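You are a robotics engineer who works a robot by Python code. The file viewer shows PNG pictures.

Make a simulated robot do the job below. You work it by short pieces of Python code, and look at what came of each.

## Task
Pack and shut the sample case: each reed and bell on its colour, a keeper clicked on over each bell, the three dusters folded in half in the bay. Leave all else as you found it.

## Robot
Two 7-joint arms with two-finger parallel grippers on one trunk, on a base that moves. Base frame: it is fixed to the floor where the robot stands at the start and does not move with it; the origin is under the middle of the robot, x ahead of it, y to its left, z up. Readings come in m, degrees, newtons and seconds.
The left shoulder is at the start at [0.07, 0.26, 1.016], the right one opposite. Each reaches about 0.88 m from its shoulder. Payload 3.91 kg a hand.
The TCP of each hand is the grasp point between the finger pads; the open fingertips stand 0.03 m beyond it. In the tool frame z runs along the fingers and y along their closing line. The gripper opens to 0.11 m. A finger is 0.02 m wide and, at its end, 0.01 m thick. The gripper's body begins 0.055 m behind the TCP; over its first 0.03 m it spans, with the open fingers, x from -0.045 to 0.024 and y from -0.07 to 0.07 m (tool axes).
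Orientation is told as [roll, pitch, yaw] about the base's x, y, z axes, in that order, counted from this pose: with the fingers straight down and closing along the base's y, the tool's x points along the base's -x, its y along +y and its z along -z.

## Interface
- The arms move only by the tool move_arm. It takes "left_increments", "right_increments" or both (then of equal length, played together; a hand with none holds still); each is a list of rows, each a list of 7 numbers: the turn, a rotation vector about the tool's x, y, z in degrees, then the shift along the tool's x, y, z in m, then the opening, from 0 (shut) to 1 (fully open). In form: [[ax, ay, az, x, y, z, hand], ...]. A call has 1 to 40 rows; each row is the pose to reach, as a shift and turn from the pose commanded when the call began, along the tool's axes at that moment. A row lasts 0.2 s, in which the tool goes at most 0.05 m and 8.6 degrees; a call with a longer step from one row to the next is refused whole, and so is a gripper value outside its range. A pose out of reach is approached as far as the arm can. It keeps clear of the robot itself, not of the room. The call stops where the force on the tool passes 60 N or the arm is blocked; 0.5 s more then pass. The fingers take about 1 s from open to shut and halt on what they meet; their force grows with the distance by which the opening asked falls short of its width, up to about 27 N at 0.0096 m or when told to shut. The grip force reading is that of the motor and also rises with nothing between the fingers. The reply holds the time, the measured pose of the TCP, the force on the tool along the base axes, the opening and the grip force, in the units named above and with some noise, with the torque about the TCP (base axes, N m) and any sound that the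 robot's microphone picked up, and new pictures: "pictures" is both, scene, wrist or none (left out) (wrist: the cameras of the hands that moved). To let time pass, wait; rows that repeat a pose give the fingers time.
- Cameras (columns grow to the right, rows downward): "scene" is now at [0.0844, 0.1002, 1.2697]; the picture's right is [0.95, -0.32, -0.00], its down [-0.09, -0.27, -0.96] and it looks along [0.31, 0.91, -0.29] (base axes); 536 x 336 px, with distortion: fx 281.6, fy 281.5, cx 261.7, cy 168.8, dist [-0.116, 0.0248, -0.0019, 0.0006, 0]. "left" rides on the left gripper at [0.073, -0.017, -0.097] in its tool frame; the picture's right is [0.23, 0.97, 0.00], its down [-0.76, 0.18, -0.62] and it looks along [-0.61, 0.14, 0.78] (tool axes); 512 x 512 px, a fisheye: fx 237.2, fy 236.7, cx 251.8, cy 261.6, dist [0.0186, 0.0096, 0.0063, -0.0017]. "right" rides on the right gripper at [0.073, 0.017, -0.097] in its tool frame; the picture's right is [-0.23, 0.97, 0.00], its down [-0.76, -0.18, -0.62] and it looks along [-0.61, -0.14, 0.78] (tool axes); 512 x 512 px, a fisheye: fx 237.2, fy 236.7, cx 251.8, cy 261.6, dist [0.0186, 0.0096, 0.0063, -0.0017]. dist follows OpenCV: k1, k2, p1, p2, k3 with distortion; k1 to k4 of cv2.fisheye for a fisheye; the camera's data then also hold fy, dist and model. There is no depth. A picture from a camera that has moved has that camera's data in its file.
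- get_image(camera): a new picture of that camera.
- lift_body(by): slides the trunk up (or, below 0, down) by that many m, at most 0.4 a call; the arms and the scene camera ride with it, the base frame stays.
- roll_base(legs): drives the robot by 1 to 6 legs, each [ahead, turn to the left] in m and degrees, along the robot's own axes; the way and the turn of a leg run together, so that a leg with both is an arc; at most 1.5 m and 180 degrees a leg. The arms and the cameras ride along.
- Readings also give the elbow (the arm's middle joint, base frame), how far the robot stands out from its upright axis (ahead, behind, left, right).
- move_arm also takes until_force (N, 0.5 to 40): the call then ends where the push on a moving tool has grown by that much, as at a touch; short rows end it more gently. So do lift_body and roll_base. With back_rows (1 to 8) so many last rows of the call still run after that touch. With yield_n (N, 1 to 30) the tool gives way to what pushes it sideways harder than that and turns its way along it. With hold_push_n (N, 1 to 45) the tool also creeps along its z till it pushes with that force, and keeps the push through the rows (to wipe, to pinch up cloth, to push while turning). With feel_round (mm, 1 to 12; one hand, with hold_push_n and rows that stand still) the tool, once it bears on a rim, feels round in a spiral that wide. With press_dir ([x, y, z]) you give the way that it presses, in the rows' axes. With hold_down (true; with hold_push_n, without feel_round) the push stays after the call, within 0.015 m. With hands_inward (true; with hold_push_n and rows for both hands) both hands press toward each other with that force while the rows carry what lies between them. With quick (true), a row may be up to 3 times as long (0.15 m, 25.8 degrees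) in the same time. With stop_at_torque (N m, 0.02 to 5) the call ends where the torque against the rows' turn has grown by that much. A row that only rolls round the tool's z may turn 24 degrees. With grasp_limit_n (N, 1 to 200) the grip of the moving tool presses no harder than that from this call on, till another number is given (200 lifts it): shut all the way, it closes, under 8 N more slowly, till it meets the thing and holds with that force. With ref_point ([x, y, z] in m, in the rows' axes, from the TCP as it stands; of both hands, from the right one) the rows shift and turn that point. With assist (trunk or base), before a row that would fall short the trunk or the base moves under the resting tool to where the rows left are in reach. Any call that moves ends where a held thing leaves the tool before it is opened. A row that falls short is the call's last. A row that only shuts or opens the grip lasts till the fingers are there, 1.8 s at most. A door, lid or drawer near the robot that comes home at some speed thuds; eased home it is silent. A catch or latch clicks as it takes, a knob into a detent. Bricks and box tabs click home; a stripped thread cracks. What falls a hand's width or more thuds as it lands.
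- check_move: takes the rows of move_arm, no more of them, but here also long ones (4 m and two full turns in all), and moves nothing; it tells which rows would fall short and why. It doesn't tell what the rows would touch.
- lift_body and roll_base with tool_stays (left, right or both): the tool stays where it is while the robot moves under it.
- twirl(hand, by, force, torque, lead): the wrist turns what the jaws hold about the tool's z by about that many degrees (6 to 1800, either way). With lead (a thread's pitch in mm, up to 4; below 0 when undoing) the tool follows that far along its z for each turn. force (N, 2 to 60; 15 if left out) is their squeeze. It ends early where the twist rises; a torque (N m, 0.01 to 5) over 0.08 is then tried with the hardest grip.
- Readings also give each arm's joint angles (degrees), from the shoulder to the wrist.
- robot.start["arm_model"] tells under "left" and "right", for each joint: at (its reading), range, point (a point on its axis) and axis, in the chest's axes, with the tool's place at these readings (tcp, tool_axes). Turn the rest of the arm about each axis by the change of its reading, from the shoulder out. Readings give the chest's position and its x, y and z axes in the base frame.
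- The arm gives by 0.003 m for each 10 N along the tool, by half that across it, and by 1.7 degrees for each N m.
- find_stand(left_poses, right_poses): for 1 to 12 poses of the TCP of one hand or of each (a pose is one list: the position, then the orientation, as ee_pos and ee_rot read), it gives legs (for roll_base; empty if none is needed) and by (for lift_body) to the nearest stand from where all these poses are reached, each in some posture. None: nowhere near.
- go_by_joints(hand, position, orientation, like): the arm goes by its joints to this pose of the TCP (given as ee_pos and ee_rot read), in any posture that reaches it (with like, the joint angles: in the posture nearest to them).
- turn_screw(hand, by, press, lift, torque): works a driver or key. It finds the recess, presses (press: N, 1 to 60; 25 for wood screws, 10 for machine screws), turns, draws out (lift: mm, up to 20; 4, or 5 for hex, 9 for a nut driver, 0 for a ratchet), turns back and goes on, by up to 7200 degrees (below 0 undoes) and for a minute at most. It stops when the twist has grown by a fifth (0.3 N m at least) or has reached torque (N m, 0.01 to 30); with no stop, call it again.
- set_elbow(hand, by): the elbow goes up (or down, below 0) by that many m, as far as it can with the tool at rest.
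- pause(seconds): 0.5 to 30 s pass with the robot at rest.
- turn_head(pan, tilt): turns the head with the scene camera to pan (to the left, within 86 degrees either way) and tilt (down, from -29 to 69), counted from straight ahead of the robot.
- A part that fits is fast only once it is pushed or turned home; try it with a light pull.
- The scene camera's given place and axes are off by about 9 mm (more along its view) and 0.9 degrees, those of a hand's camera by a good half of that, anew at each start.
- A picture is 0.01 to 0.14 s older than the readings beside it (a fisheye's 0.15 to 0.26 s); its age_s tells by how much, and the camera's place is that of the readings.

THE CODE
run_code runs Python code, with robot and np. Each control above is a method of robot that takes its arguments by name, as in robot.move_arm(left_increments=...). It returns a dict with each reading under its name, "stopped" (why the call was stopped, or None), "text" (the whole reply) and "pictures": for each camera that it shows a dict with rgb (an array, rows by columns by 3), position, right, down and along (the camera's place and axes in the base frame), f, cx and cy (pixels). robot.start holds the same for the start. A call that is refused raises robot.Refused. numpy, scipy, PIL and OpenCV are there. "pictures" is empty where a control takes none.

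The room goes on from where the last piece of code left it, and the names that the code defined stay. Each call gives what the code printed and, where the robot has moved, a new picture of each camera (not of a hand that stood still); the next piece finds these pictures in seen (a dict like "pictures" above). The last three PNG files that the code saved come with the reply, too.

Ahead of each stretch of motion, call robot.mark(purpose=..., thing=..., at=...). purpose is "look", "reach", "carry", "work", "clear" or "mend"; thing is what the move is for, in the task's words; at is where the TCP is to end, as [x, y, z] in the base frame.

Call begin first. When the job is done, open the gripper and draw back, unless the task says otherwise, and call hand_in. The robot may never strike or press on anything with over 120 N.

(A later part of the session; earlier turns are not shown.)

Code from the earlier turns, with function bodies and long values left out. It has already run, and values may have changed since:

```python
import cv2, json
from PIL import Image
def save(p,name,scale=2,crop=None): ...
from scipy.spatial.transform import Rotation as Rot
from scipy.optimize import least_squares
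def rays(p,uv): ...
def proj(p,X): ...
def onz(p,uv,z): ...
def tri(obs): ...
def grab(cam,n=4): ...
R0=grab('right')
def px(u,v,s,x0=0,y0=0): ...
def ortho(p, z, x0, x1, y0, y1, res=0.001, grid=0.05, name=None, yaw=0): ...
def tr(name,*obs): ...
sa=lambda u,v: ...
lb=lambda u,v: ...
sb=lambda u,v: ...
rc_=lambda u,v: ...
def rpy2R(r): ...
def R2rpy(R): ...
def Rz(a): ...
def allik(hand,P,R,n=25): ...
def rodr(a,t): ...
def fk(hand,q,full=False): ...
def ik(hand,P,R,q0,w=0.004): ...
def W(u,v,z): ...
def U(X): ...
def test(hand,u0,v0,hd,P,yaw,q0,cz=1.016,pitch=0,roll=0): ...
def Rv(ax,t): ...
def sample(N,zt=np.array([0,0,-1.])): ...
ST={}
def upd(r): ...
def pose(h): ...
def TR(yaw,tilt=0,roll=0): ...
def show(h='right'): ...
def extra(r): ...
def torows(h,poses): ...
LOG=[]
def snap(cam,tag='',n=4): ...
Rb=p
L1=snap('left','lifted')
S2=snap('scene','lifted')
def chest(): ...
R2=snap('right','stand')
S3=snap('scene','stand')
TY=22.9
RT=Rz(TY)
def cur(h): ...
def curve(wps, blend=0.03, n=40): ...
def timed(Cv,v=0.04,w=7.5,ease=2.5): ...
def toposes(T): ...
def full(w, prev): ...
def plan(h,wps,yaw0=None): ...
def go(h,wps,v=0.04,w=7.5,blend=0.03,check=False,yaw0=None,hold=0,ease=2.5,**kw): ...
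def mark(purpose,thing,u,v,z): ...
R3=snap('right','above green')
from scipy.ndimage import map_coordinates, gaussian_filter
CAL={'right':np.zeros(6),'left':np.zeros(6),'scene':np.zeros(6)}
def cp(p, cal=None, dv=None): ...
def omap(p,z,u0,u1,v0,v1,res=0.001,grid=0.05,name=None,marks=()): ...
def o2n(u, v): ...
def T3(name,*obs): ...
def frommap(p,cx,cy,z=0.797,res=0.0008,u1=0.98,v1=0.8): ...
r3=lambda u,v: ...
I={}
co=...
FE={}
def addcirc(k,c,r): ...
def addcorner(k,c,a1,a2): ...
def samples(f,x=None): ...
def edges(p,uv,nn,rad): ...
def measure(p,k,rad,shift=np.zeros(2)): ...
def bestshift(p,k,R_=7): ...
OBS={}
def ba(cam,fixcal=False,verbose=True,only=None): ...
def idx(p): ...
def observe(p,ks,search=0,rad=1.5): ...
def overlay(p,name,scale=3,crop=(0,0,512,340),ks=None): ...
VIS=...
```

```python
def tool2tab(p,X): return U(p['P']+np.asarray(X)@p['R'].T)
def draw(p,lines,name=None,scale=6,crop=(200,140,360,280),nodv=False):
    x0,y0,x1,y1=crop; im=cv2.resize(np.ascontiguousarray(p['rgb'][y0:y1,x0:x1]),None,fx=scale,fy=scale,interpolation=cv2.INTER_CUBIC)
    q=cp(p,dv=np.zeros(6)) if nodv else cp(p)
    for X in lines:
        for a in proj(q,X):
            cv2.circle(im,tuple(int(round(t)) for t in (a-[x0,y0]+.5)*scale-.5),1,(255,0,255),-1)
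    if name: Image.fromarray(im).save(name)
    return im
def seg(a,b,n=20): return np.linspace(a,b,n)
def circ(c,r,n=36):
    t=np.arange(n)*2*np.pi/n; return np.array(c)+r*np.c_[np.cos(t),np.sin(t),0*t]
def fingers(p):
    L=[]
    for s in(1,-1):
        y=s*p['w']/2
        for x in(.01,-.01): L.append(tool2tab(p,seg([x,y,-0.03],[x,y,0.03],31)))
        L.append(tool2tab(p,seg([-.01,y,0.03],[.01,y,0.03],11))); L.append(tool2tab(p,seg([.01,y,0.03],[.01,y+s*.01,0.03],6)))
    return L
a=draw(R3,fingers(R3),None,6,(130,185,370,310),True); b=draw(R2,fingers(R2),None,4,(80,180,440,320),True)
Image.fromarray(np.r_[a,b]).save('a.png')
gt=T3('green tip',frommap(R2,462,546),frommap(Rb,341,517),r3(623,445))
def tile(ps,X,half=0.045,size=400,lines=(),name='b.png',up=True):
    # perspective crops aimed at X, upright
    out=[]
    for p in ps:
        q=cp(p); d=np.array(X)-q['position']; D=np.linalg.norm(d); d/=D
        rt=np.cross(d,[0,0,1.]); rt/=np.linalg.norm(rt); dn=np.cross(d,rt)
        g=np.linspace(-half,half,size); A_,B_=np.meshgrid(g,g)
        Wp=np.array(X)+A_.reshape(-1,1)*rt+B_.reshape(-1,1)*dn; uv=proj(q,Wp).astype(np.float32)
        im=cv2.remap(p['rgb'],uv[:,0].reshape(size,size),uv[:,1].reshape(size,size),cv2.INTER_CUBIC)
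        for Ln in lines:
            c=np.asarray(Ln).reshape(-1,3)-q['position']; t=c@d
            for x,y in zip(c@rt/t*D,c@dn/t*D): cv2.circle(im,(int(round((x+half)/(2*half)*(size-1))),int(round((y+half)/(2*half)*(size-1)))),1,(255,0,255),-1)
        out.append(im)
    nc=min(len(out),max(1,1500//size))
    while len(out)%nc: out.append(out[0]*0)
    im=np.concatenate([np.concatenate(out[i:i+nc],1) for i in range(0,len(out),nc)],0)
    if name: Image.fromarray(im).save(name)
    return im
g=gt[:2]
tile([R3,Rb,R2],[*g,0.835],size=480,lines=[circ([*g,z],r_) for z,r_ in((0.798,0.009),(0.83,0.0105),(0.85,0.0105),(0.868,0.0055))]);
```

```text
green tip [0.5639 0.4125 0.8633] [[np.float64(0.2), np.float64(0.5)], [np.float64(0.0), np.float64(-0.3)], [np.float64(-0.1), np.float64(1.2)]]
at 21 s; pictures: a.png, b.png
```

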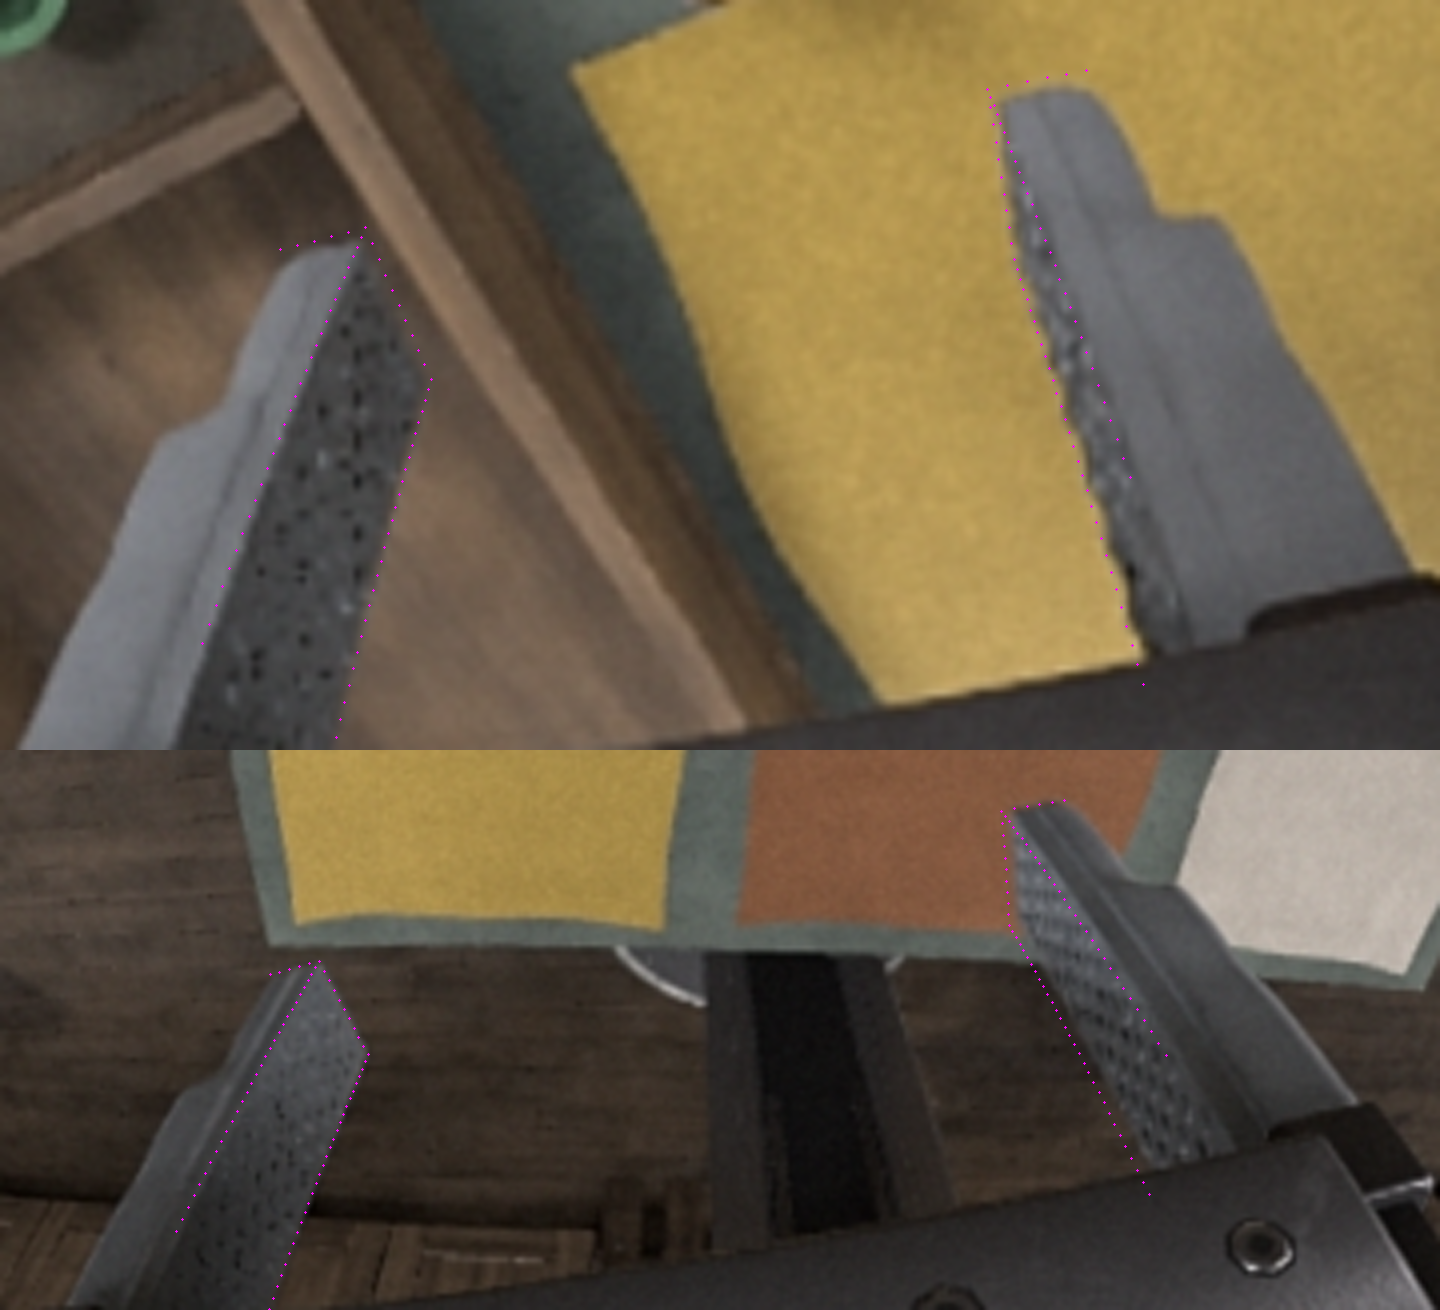

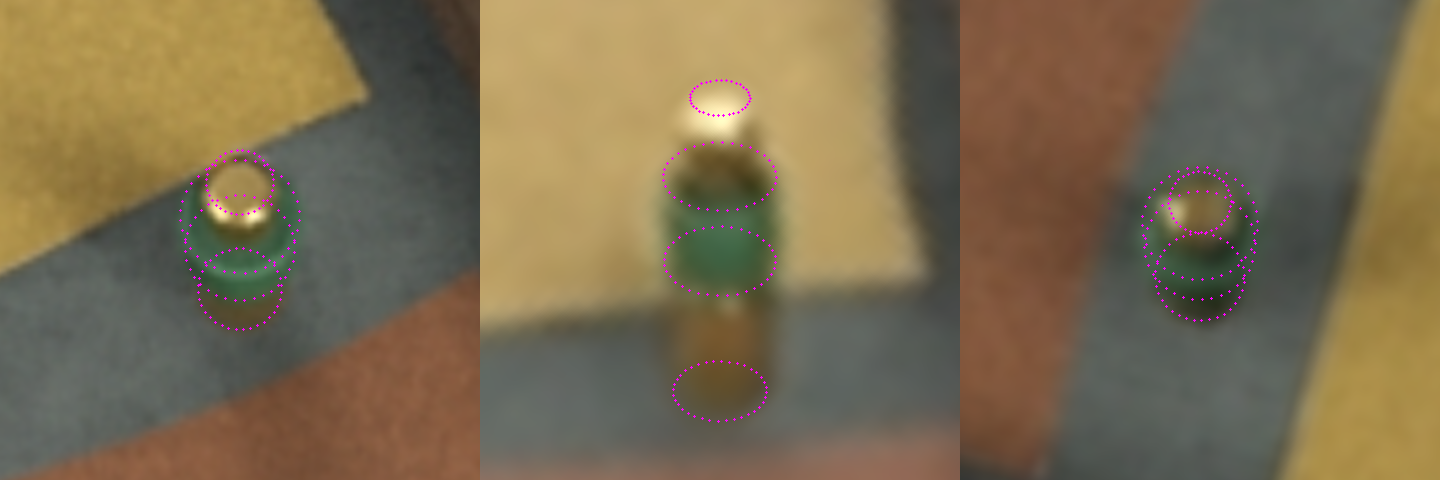

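```python
def grip(h,g,**kw):
    r=upd(robot.move_arm(**{h+'_increments':[[0,0,0,0,0,0,float(g)]]},**kw)); ST[h+'_cmdg']=g; extra(r); show(h); return r
mark('reach','green reed',0.5639,0.4125,0.861)
go('right',[(0.5639,0.4125,0.915,80,0,0,0.38),(0.5639,0.4125,0.861)],v=0.03)
grip('right',0)
R4=snap('right','grip green')
g=np.array([0.5639,0.4125])
tile([R4],[*g,0.835],size=700,lines=[circ([*g,z],r_) for z,r_ in((0.798,0.009),(0.827,0.0105),(0.846,0.0105),(0.864,0.006))]);
```

```text
>> right joints allow a turn about the tool's z of: [40.0, -310.0]
right t 22.4 uvz [0.5636 0.4124 0.8616] yaw 79.9 tilt -0.1 roll 0.0 w 0.0429 grip 0.0 F [0.  0.1 0. ] T [-0.01  0.    0.01] q [100.2, 0.8, -112.3, 108.1, -66.0, 3.1, 131.4] stop None
  >> right joints allow a turn about the tool's z of: [40.0, -310.0]
right t 23.2 uvz [0.5637 0.4128 0.8613] yaw 79.9 tilt -0.1 roll 0.0 w 0.0202 grip 26.5 F [ 0.1 -0.1  0.2] T [-0.01  0.01  0.01] q [100.2, 0.8, -112.3, 108.0, -66.0, 3.1, 131.3] stop None
at 23 s; pictures: scene, right, b.png
```

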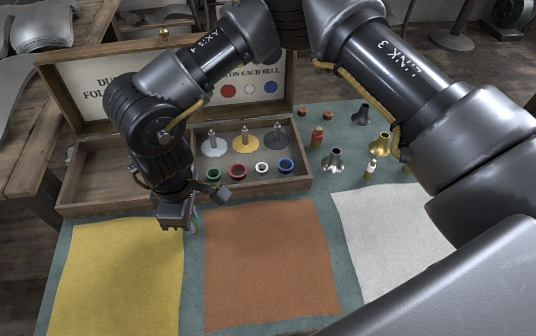

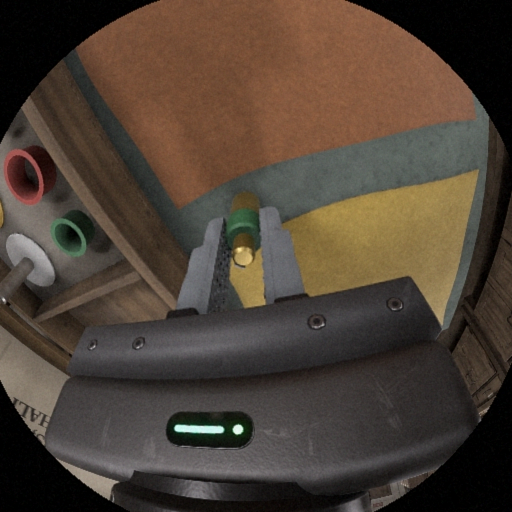

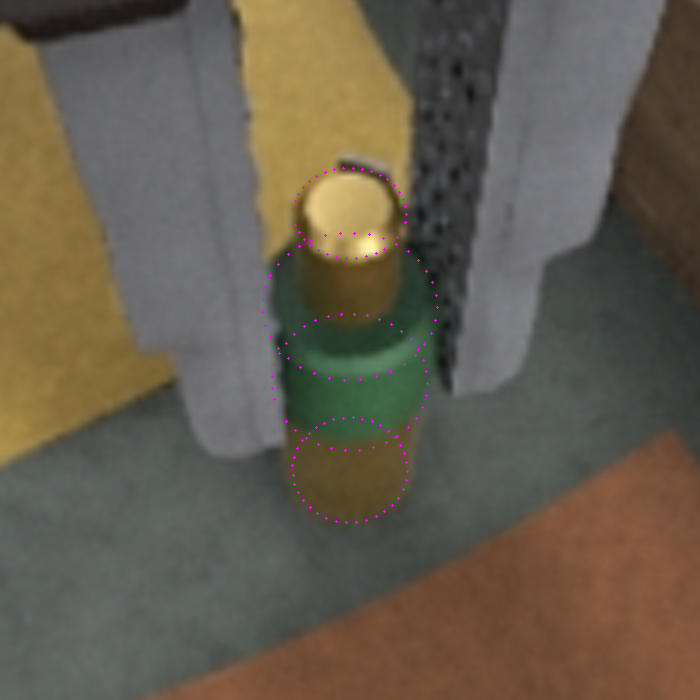

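```python
observe(R4,['sg','sr','o1','o4','y3'],search=3); ba('right',verbose=False); observe(R4,['sg','sr','o1','o4','y3']); ba('right')
s=FE['sg']['x']
mark('carry','green reed',s[0],s[1],0.885)
go('right',[(0.5637,0.4128,0.94,80),(s[0],s[1],0.94,80),(s[0],s[1],0.909,80)],v=0.035,blend=[0.025,0.02])
R5=snap('right','over sg')
s=FE['sg']['x']; c=cur('right')
tile([R5],[*s[:2],0.85],size=800,lines=[circ(s[:3],s[3]),circ([*c[:2],c[2]-0.0633],0.01),circ([*c[:2],c[2]+0.003],0.006)]);
```

```text
cal mm [4.8041 1.2292 0.9087] deg [-0.1361  0.0368  0.4533] sd [0.3857 1.9719 2.4399] [0.0845 0.0792 0.0953]
 view 1 start [-0.15 -0.18  0.45] [ 0.03 -0.01  0.06]
 view 2 back [ 0.34  0.36 -0.01] [-0.02 -0.09  0.23]
 view 5 stand [ 0.02 -0.13  0.02] [-0.02  0.05  0.01]
 view 8 above green [-0.15  0.06  0.06] [-0.01  0.03 -0.07]
 view 9 grip green [ 0.08  0.03 -0.19] [-0.01 -0.03 -0.01]
  dg [0.7775 0.2767 0.8238 0.0337] [0.5 0.6 3.1] 4
  dk [0.7775 0.1966 0.8222 0.0344] [0.6 0.7 3.1] 3
  ds [0.778  0.3562 0.824  0.0337] [0.5 0.6 3.1] 3
  o1 [ 0.6125  0.3951  0.7999  3.2435 -1.5668] [0.6 0.5 3.1] 4
  o2 [0.6073 0.1451 0.7999 3.1333 1.5862] [0.8 0.8 3.1] 3
  o4 [ 0.3595  0.4034  0.7992 -0.105  -1.4071] [0.8 0.6 3.2] 4
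  sb [0.6835 0.1931 0.8377 0.0192] [0.5 0.6 3.1] 3
  sg [0.6842 0.3612 0.838  0.017 ] [0.5 0.5 3.1] 4
  sr [0.684  0.3052 0.8379 0.021 ] [0.5 0.5 3.1] 4
  sw [0.6837 0.2492 0.8379 0.0151] [0.5 0.5 3.1] 4
  w1 [ 0.6114  0.1001  0.7998  3.2335 -1.5782] [0.8 0.8 3.1] 3
  w2 [ 0.606  -0.1502  0.7999  3.1348  1.6023] [1.  0.8 3.2] 3
  w3 [ 0.3529 -0.1419  0.7993 -0.0127  1.4336] [0.9 0.8 3.2] 3
  y1 [ 0.6141  0.6897  0.8007  3.2322 -1.5617] [1.  1.2 3.3] 2
  y2 [0.6086 0.4402 0.8006 3.1519 1.5863] [0.6 0.6 3.1] 3
  y3 [0.3554 0.4484 0.7997 0.0038 1.3978] [0.8 0.6 3.2] 4
  y4 [ 0.3613  0.6988  0.7995 -0.1147 -1.398 ] [1.2 1.4 3.2] 3
  >> right joints allow a turn about the tool's z of: [60.0, -290.0]
right t 25.5 uvz [0.6839 0.3603 0.9095] yaw 80.0 tilt -0.1 roll -0.0 w 0.0202 grip 27.1 F [ 0.   0.  -0.4] T [0.   0.01 0.  ] q [106.3, 11.4, -115.5, 96.1, -66.4, 13.6, 109.3] stop None
at 25 s; pictures: scene, right, b.png
```

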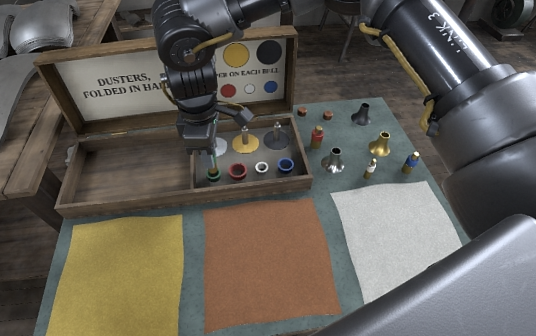

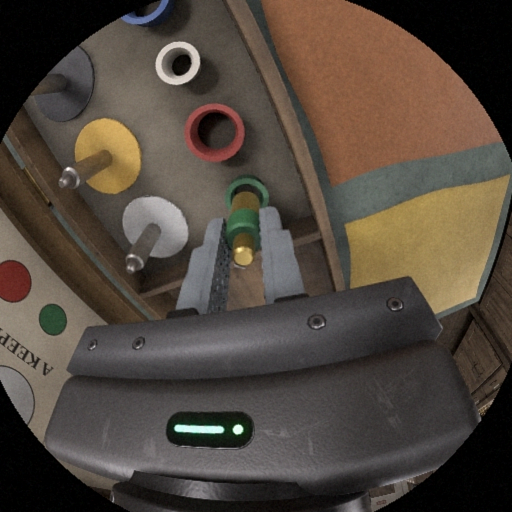

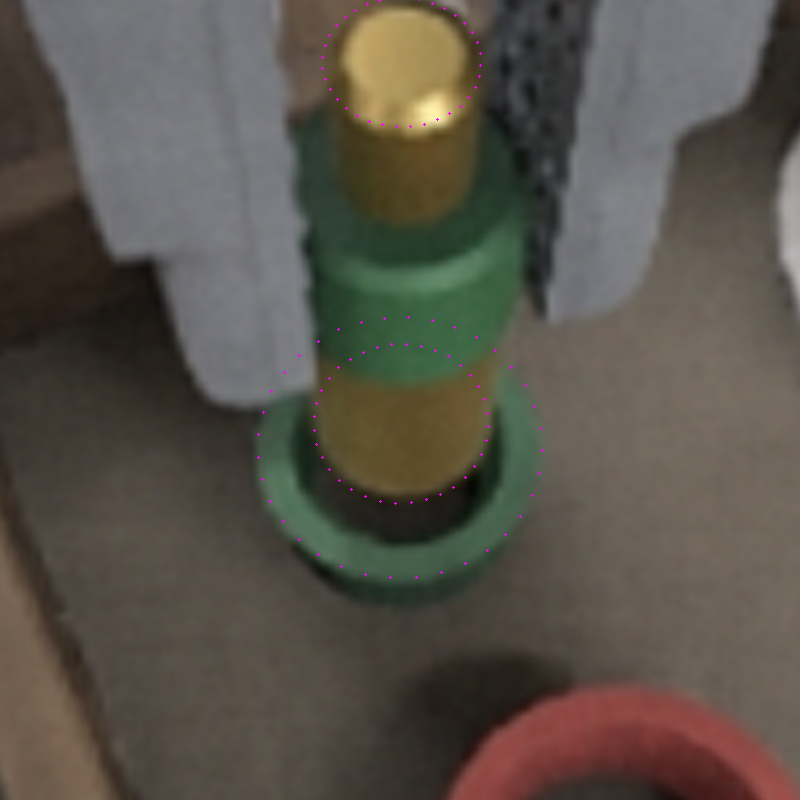

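```python
ks=['sg','sr','sw','ds','dg','dk','o1','o4','y3']
observe(R5,ks,search=2); ba('right',verbose=False); observe(R5,ks); ba('right',verbose=False)
s=FE['sg']['x']; print(s,R5['dv'])
def down(h,u,v,z,step=0.004,f=4,**kw):
    c=cur(h); n=int(np.ceil((c[2]-z)/step)); T=[]
    for i in range(1,n+1):
        x=c.copy(); x[2]=c[2]+(z-c[2])*i/n; t=min(1,i/2); x[0]+=(u-c[0])*t; x[1]+=(v-c[1])*t; T.append(x)
    r=upd(robot.move_arm(**{h+'_increments':torows(h,toposes(T))},until_force=f,**kw)); extra(r); show(h); return r
down('right',s[0],s[1],0.868)
R6=snap('right','in sg'); c=cur('right')
tile([R6],[*s[:2],0.85],size=800,lines=[circ(s[:3],s[3])]);
```

```text
[0.6841 0.3612 0.838  0.017 ] [ 0.0003  0.0001  0.0001  0.0003  0.0004 -0.0001]
  >> right joints allow a turn about the tool's z of: [70.0, -290.0]
  >> stopped in row 9 (right hand): the force on the tool changed by as much as was asked; the commanded pose now lies on the row's line, as far along as the tool got
right t 27.7 uvz [0.684  0.3622 0.8832] yaw 79.9 tilt -0.1 roll 0.0 w 0.0202 grip 26.6 F [-0.2  0.1  0.2] T [-0.01 -0.02  0.  ] q [103.2, 10.9, -116.3, 94.7, -65.4, 11.1, 108.7] stop stopped in row 9 (right hand): the force on the tool changed by as much as was asked; the commanded pose now lies on the row's line, as far along as the tool got
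at 28 s; pictures: scene, right, b.png
```

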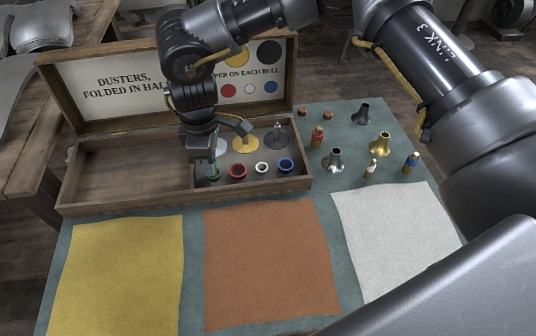

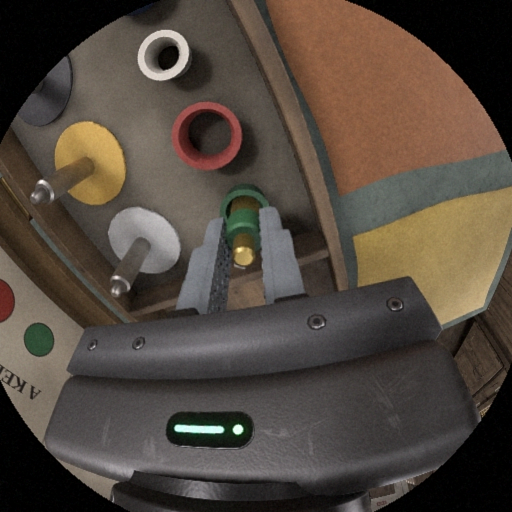

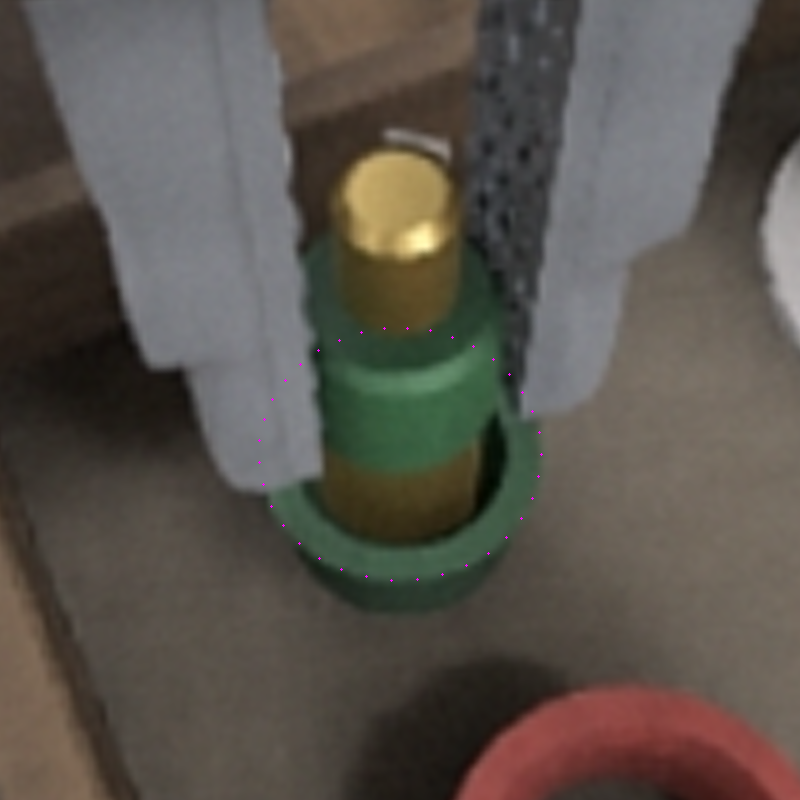

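```python
r2=lambda u,v:(R2,px(u,v,4,130,10)); rb=lambda u,v:(Rb,px(u,v,4,0,50)); r0=lambda u,v:(R0,px(u,v,3,200,0))
PP={}
PP['red']=T3('red',r2(1181,287),rb(231,249),r0(762,706))
PP['white']=T3('white',r2(1259,537),rb(466,257),r0(616,634))
PP['blue']=T3('blue',r2(1375,574),rb(606,97))
PP['silver']=T3('silver',r2(1178,414),rb(341,285),r0(710,634))
PP['gold']=T3('gold',r2(1358,427),rb(461,44))
PP['k1']=onz(cp(R0),[px(735,772,3,200,0)],0.807)[0]; PP['k2']=onz(cp(R0),[px(667,790,3,200,0)],0.807)[0]
print(PP)
ims=[]
for k in('red','white','blue'):
    g=PP[k][:2]; ims.append(tile([R2,Rb,R0],[*g,0.835],size=400,name=None,lines=[circ([*g,z],r_) for z,r_ in((0.798,0.01),(0.864,0.006))]))
Image.fromarray(np.concatenate(ims,0)).save('a.png')
# lid geometry from the left start pictures and the scene
s3=lambda u,v:(S3,px(u,v,2.5)); s2=lambda u,v:(S2,px(u,v,5,60,0)); l1=lambda u,v:(L1,px(u,v,4,170,120))
T3('lid rim top right',s3(744,84),s2(1056,172),l1(165,810))
T3('lid back top right',s3(735,63),s2(1058,142))
T3('knob',s3(409,78),s2(551,84),l1(720,815))
```

```text
red [0.7618 0.093  0.8646] [[np.float64(0.2), np.float64(-0.0)], [np.float64(-0.1), np.float64(-0.3)], [np.float64(0.1), np.float64(-0.5)]]
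white [ 0.6418 -0.0037  0.8617] [[np.float64(0.0), np.float64(0.1)], [np.float64(-0.4), np.float64(-0.1)], [np.float64(-0.3), np.float64(-0.2)]]
blue [ 0.644  -0.1124  0.8628] [[np.float64(-0.2), np.float64(0.2)], [np.float64(-0.2), np.float64(-0.4)]]
silver [0.6954 0.0677 0.8483] [[np.float64(-0.3), np.float64(0.1)], [np.float64(0.1), np.float64(0.1)], [np.float64(0.0), np.float64(0.5)]]
gold [ 0.7281 -0.0744  0.8485] [[np.float64(-0.1), np.float64(0.1)], [np.float64(-0.1), np.float64(-0.1)]]
{'red': array([0.7618, 0.093 , 0.8646]), 'white': array([ 0.6418, -0.0037,  0.8617]), 'blue': array([ 0.644 , -0.1124,  0.8628]), 'silver': array([0.6954, 0.0677, 0.8483]), 'gold': array([ 0.7281, -0.0744,  0.8485]), 'k1': array([0.8929, 0.0987, 0.807 ]), 'k2': array([0.8656, 0.0294, 0.807 ])}
lid rim top right [0.8729 0.1386 1.0584] [[np.float64(-0.3), np.float64(1.8)], [np.float64(-1.7), np.float64(1.7)], [np.float64(-2.1), np.float64(4.1)]]
lid back top right [0.9046 0.139  1.0674] [[np.float64(-0.0), np.float64(0.1)], [np.float64(0.0), np.float64(-0.1)]]
knob [0.8807 0.4243 1.0898] [[np.float64(1.5), np.float64(0.4)], [np.float64(-0.0), np.float64(0.3)], [np.float64(1.5), np.float64(0.6)]]
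at 28 s; pictures: a.png
```

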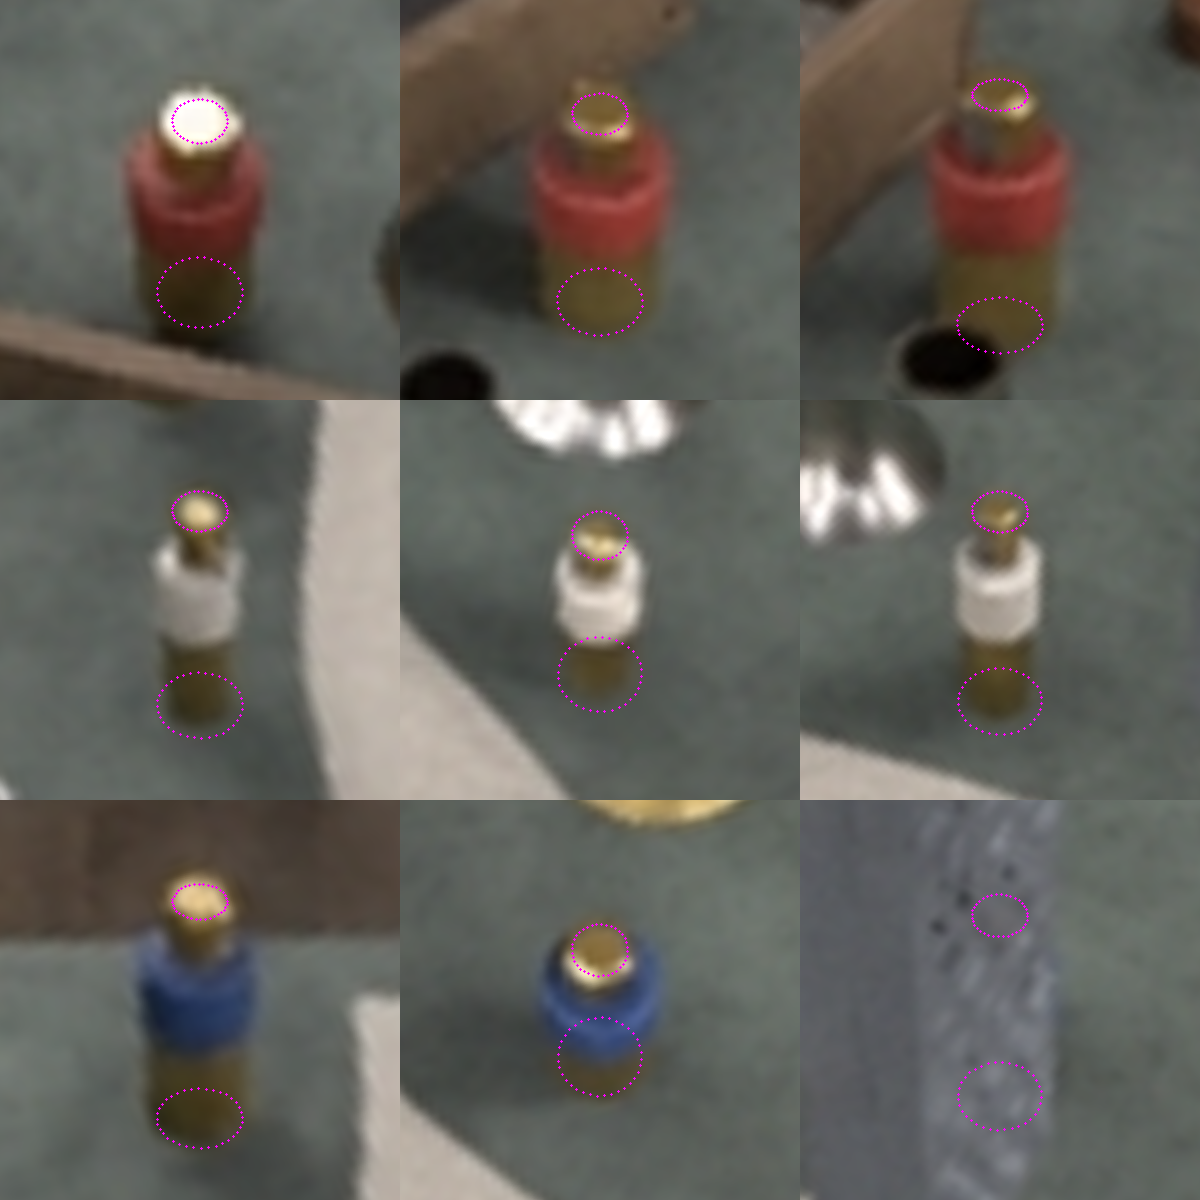

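```python
a=omap(R2,0.85,0.6,0.88,0.1,0.76,res=0.0005,grid=0.02); b=omap(Rb,0.85,0.6,0.88,0.1,0.76,res=0.0005,grid=0.02)
Image.fromarray(np.r_[a,b]).save('a.png')
a=omap(R6,0.85,0.6,0.88,0.1,0.76,res=0.0005,grid=0.02); b=omap(R3,0.85,0.6,0.88,0.1,0.76,res=0.0005,grid=0.02)
Image.fromarray(np.r_[a,b]).save('b.png')
```

```text
at 28 s; pictures: a.png, b.png
```

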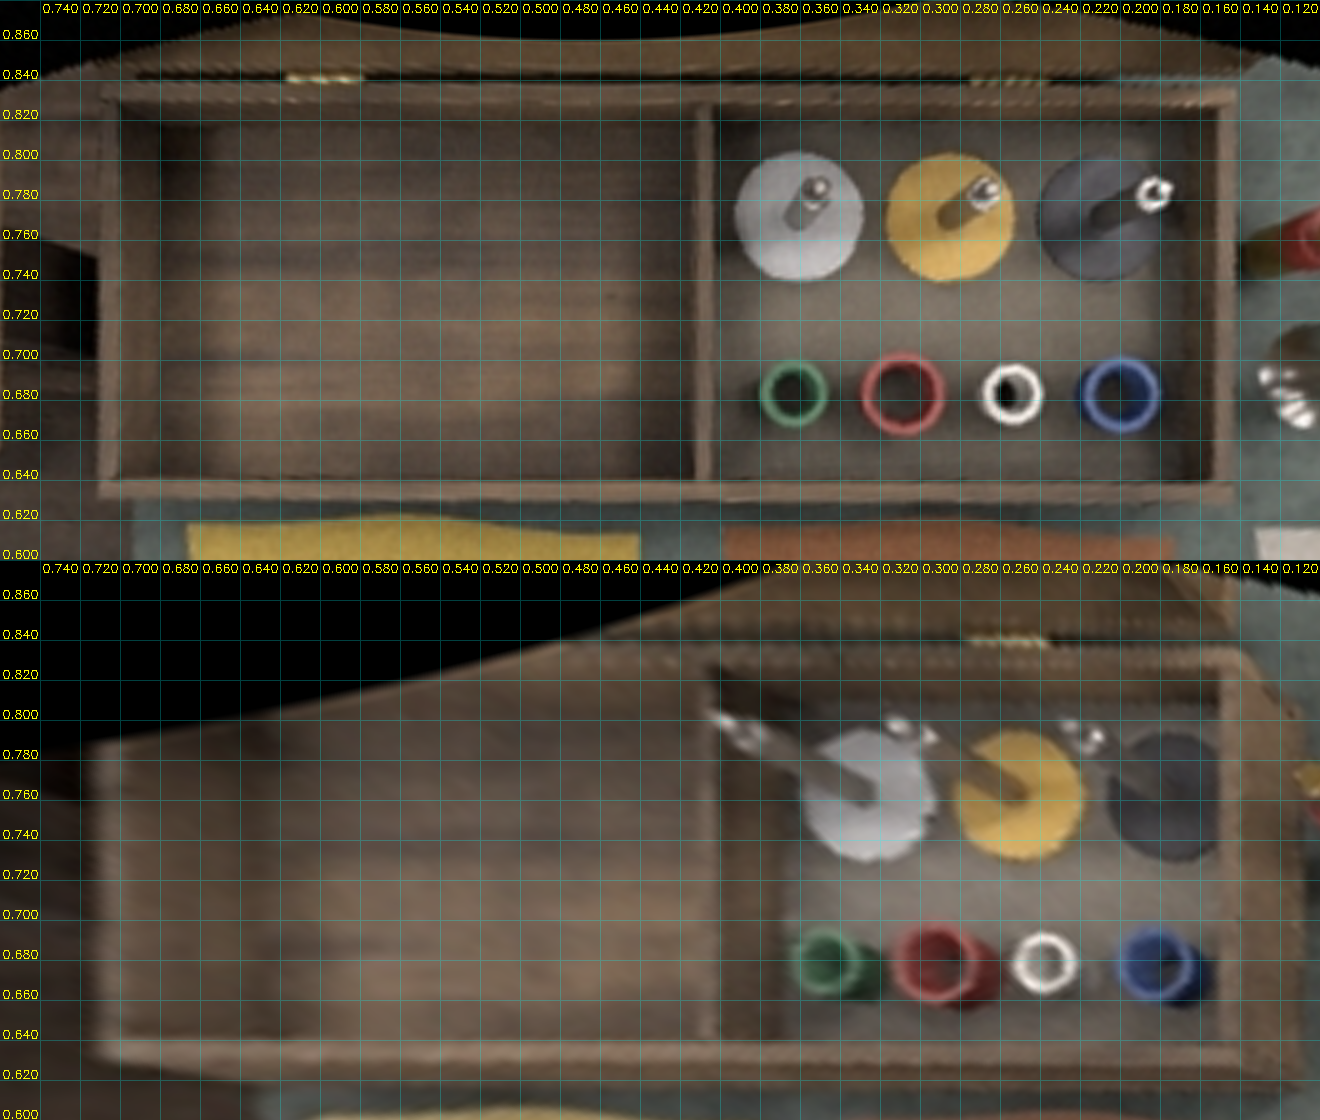

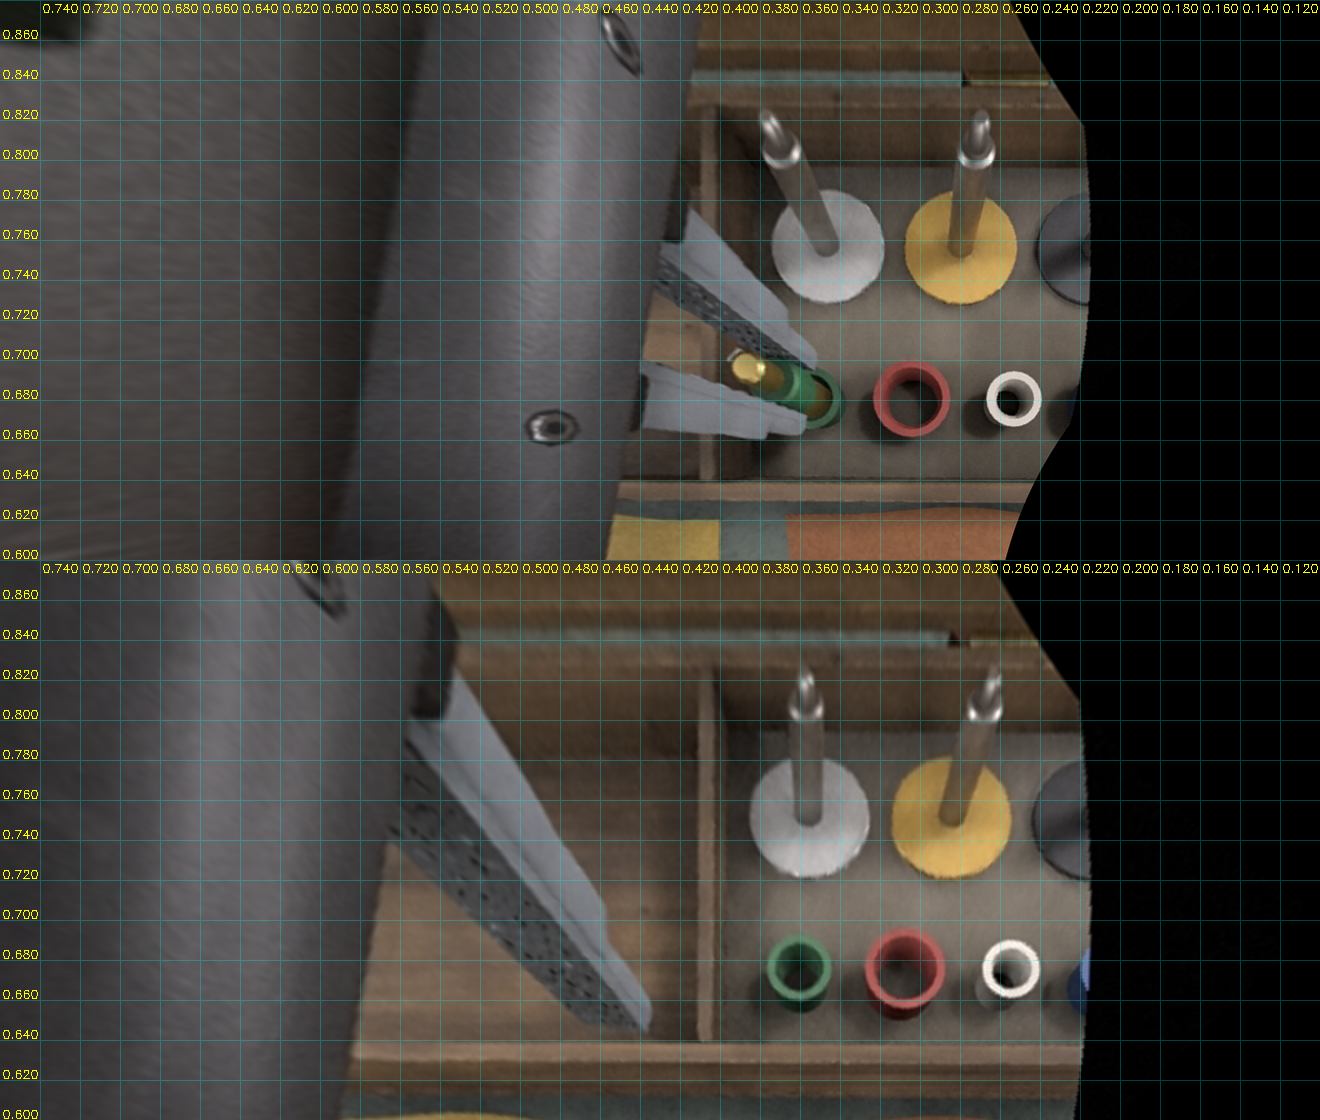

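```python
def boxpts(lo,hi,st=0.005):
    g=[np.linspace(a,b,max(2,int((b-a)/st)+1)) for a,b in zip(lo,hi)]
    return np.stack(np.meshgrid(*g,indexing='ij'),-1).reshape(-1,3)
HG=np.array([0.840,0,0.852]); LA=99.5
def lidxf(X,a):
    # X: (dist from hinge toward front, v, height over rim) ; a: opening angle
    a=np.radians(a); X=np.asarray(X,float).reshape(-1,3)
    return np.c_[HG[0]-X[:,0]*np.cos(a)+X[:,2]*np.sin(a),X[:,1],HG[2]+X[:,0]*np.sin(a)+X[:,2]*np.cos(a)]
lidp=np.r_[boxpts([0,.143,0],[.21,.152,.048]),boxpts([0,.701,0],[.21,.71,.048]),boxpts([0,.143,0],[.012,.71,.048]),boxpts([.2,.143,0],[.21,.71,.048]),boxpts([0,.143,.04],[.21,.71,.048],.01),boxpts([.21,.417,.012],[.237,.435,.034])]
OB={'lid':lidxf(lidp,LA),'walls':np.r_[boxpts([.63,.143,.8],[.639,.71,.851]),boxpts([.828,.143,.8],[.837,.71,.851]),boxpts([.63,.143,.8],[.837,.152,.851]),boxpts([.63,.701,.8],[.837,.71,.851]),boxpts([.63,.404,.8],[.837,.412,.851])]}
def cyl(c,r,z0,z1): return np.concatenate([circ([c[0],c[1],z],r,16) for z in np.linspace(z0,z1,max(2,int((z1-z0)/.005)))])
for k,r_ in(('red',.015),('white',.009),('blue',.013)): OB[k]=cyl(PP[k],r_,.8,.865)
PP['black']=onz(cp(S3),[px(912,264,2.5)],0.8485)[0]; print(PP['black'])
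for k in('silver','gold','black'): OB[k]=np.r_[cyl(PP[k],.013,.81,.85),cyl(PP[k],.03,.8,.81)]
for k in('k1','k2'): OB[k]=cyl(PP[k],.011,.8,.813)
for k in('ds','dg','dk'): OB[k]=cyl(FE[k]['x'],.007,.82,.885)
OB['green']=cyl(FE['sg']['x'],.011,.82,.887)
def handboxes(h,g):
    w=g*0.11/2; sy=1 if h=='right' else -1
    B={'body':([-.045,-.07,-.085],[.024,.07,-.055]),'body2':([-.045,-.07,-.125],[.045,.07,-.085]),'cam':([.055,sy*.017-.025,-.14],[.105,sy*.017+.025,-.08]),'wrist':([-.05,-.05,-.25],[.05,.05,-.125])}
    B['f1']=([-.01,w,.005],[.01,w+.01,.03]);B['f2']=([-.01,-w-.01,.005],[.01,-w,.03]);B['F1']=([-.01,w,-.055],[.01,w+.017,.005]);B['F2']=([-.01,-w-.017,-.055],[.01,-w,.005])
    return B
def clear(h,T,skip=(),n=4):
    best={}
    for x in T:
        R=RT.T@TR(*x[3:6])
        for o,X in OB.items():
            if o in skip: continue
            Y=(X-x[:3])@R; Y=Y[np.linalg.norm(Y,axis=1)<0.33]
            if not len(Y): continue
            for b,(lo,hi) in handboxes(h,x[6]).items():
                d=np.linalg.norm(np.maximum(0,np.maximum(np.array(lo)-Y,Y-np.array(hi))),axis=1).min()
                if d<best.get(o,(9,))[0]: best[o]=(round(float(d),4),b,x[:3].round(3).tolist())
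    return sorted([(v[0],k,v[1],v[2]) for k,v in best.items()])[:n]
def pclear(h,wps,skip=(),blend=0.03,start=None,yaw0=None):
    L=plan(h,wps,yaw0)
    if start is not None:
        L=[np.array(start,float)]
        for w in wps: L.append(full(w,L[-1]))
    for c in clear(h,timed(curve(L,blend),0.01,3),skip): print('   clr',c)
mark('clear','green reed',0.684,0.362,0.94)
grip('right',0.36)
c=cur('right'); g=PP['red']
wp=[(c[0],c[1],0.945,80),(0.725,0.13,0.945,62,0,0,0.46),(g[0],g[1],0.935,60),(g[0],g[1],0.915,60)]
pclear('right',wp,blend=[0.02,0.04,0.01]); 
mark('reach','red reed',g[0],g[1],0.861)
go('right',wp,blend=[0.02,0.04,0.01])
R7=snap('right','over red'); pclear('right',[(g[0],g[1],0.861)])
tile([R7],[*g[:2],0.835],size=700,lines=[circ([*g[:2],z],r_) for z,r_ in((0.798,0.014),(0.846,0.015),(0.864,0.0075))]);
```

```text
[ 0.8494 -0.0757  0.8485]
  >> right joints allow a turn about the tool's z of: [70.0, -290.0]
right t 28.5 uvz [0.684  0.3612 0.883 ] yaw 79.9 tilt -0.1 roll 0.0 w 0.0392 grip 0.0 F [ 0.1 -0.  -0.1] T [0.01 0.01 0.  ] q [103.2, 11.0, -116.3, 94.9, -65.4, 11.0, 108.7] stop None
   clr (0.0088, 'green', 'f2', [0.684, 0.361, 0.91])
   clr (0.0146, 'walls', 'f1', [0.684, 0.361, 0.885])
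   clr (0.0226, 'red', 'f2', [0.762, 0.093, 0.915])
   clr (0.0376, 'dk', 'f2', [0.713, 0.196, 0.945])
  >> right joints allow a turn about the tool's z of: [80.0, -270.0]
right t 31.3 uvz [0.7619 0.092  0.9141] yaw 60.0 tilt 0.0 roll 0.1 w 0.0493 grip 0.1 F [-0.2 -0.   0.1] T [ 0.01 -0.02  0.01] q [110.9, 45.1, -123.3, 97.2, -70.2, 12.3, 95.3] stop None
   clr (0.0101, 'red', 'f1', [0.762, 0.092, 0.888])
   clr (0.0208, 'walls', 'F1', [0.762, 0.093, 0.861])
   clr (0.0266, 'silver', 'f1', [0.762, 0.093, 0.861])
   clr (0.0426, 'lid', 'body', [0.762, 0.093, 0.861])
at 31 s; pictures: scene, right, b.png
```

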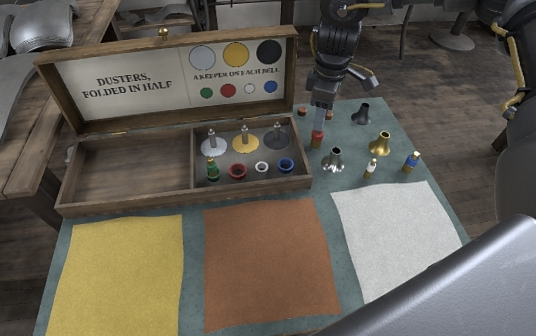

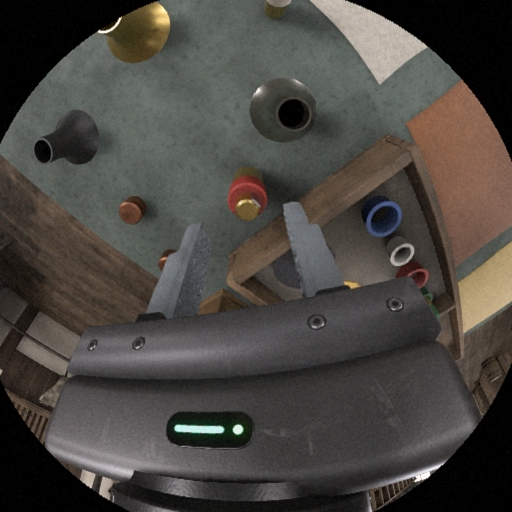

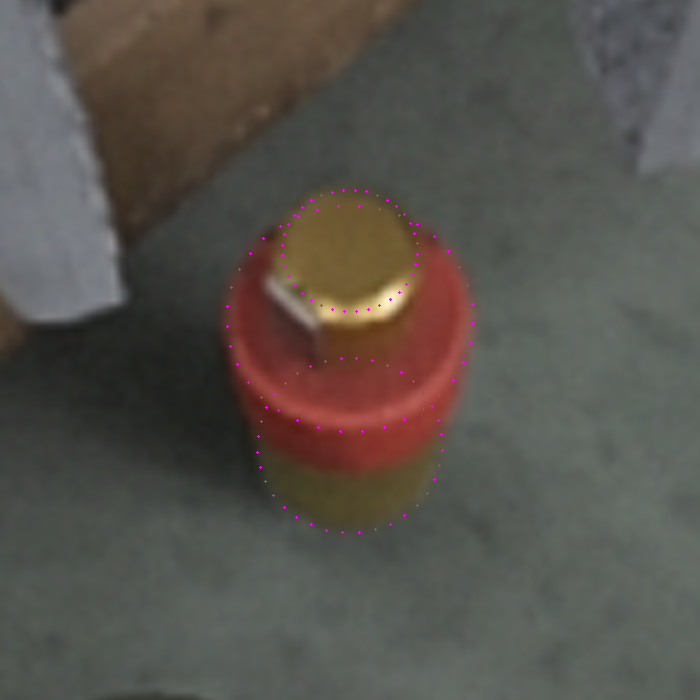

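```python
g=PP['red']; del OB['red']
go('right',[(g[0],g[1],0.861,60)],v=0.03)
grip('right',0); zg=cur('right')[2]
assert 0.026<ST['right_width']<0.032
s=FE['sr']['x']
wp=[(g[0],g[1],0.955,60),(0.72,0.17,0.955,62),(s[0],s[1],0.945,70),(s[0],s[1],0.907,70)]
ST['right_cmdg']=0
mark('carry','red reed',s[0],s[1],0.883)
go('right',wp,v=0.035,blend=[0.03,0.04,0.02])
R8=snap('right','over sr'); c=cur('right')
tile([R8],[*s[:2],0.85],size=700,lines=[circ(s[:3],s[3]),circ([*c[:2],c[2]-0.0633],0.014)]);
```

```text
>> right joints allow a turn about the tool's z of: [80.0, -270.0]
right t 32.7 uvz [0.7619 0.0939 0.8611] yaw 60.1 tilt -0.0 roll 0.1 w 0.0493 grip 0.1 F [ 0.   0.1 -0.2] T [-0.01  0.    0.01] q [104.6, 44.3, -124.8, 95.4, -64.7, 8.2, 95.0] stop None
  >> right joints allow a turn about the tool's z of: [80.0, -270.0]
right t 33.5 uvz [0.762 0.094 0.861] yaw 60.1 tilt -0.0 roll 0.1 w 0.0277 grip 27.2 F [-0.1  0.   0.2] T [-0.01  0.03  0.01] q [104.6, 44.3, -124.8, 95.3, -64.7, 8.2, 95.0] stop None
  >> right joints allow a turn about the tool's z of: [50.0, -300.0]
right t 36.6 uvz [0.6842 0.3058 0.9073] yaw 69.9 tilt 0.1 roll 0.0 w 0.0277 grip 26.7 F [-0.2 -0.  -0.8] T [ 0.01 -0.04  0.  ] q [105.8, 20.1, -114.4, 103.6, -68.2, 10.0, 117.7] stop None
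at 37 s; pictures: scene, right, b.png
```

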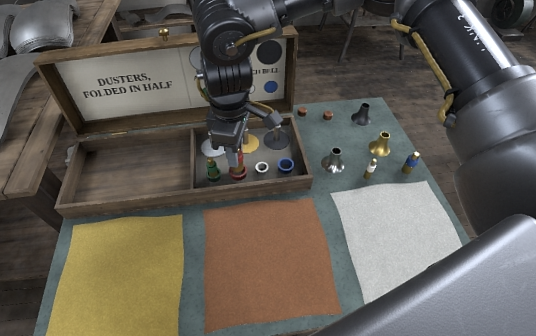

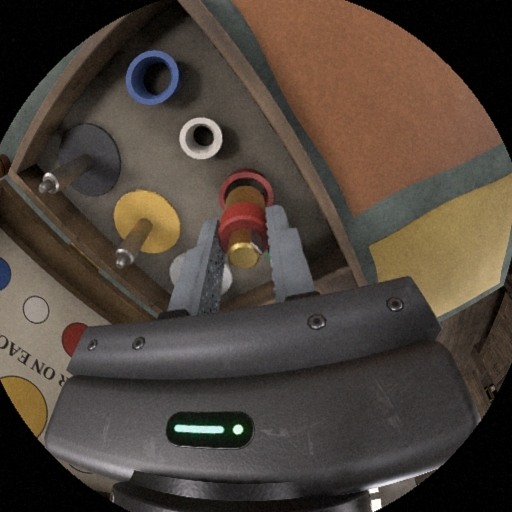

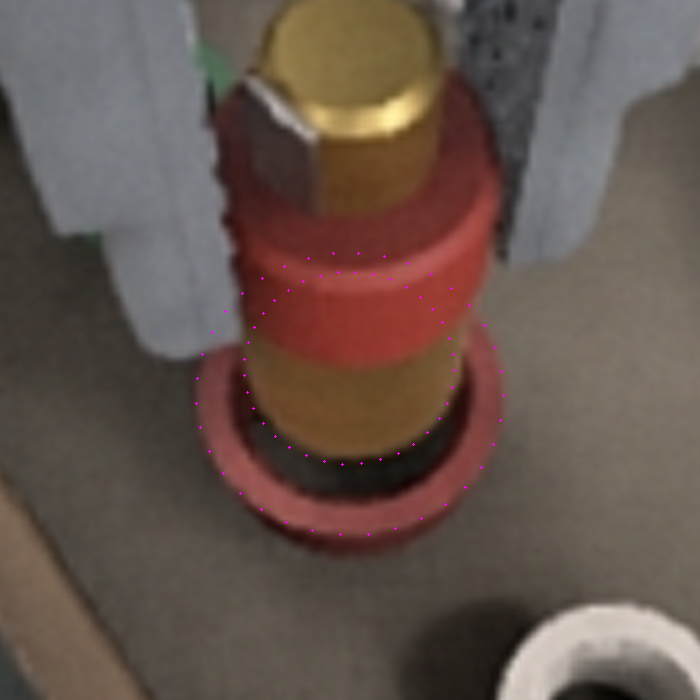

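```python
for p in (R3,R5,R7,R8):
    print(p['tag'],(p['position']-p['P'])@p['R'])
r=robot.get_image(camera='right'); print(r.keys(), r['text'][:300])
s=FE['sr']['x']
down('right',s[0],s[1],0.875)
if abs(cur('right')[2]-0.883)<0.002:
    mark('clear','red reed',s[0],s[1],0.94); grip('right',0.43)
```

```text
above green [ 0.0726  0.0165 -0.0977]
over sg [ 0.0725  0.0164 -0.0976]
over red [ 0.0725  0.0164 -0.0975]
over sr [ 0.0727  0.0165 -0.0976]
dict_keys(['stopped', 'text', 'taken', 'pictures']) taken
  >> right joints allow a turn about the tool's z of: [50.0, -300.0]
  >> stopped in row 9 (right hand): the force on the tool changed by as much as was asked; the commanded pose now lies on the row's line, as far along as the tool got
right t 38.9 uvz [0.6836 0.3048 0.8831] yaw 69.9 tilt 0.2 roll 0.0 w 0.0277 grip 27.1 F [0.1 0.3 0.2] T [-0.01  0.03  0.01] q [103.8, 19.6, -116.5, 102.9, -65.8, 7.9, 117.5] stop stopped in row 9 (right hand): the force on the tool changed by as much as was asked; the commanded pose now lies on the row's line, as far along as the tool got
  >> right joints allow a turn about the tool's z of: [50.0, -300.0]
right t 39.4 uvz [0.6837 0.3049 0.8829] yaw 69.9 tilt 0.2 roll 0.0 w 0.0469 grip 0.0 F [-0.1  0.   0.1] T [-0.   -0.01 -0.01] q [103.8, 19.6, -116.5, 102.9, -65.8, 7.9, 117.5] stop None
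at 39 s; pictures: scene, right
```

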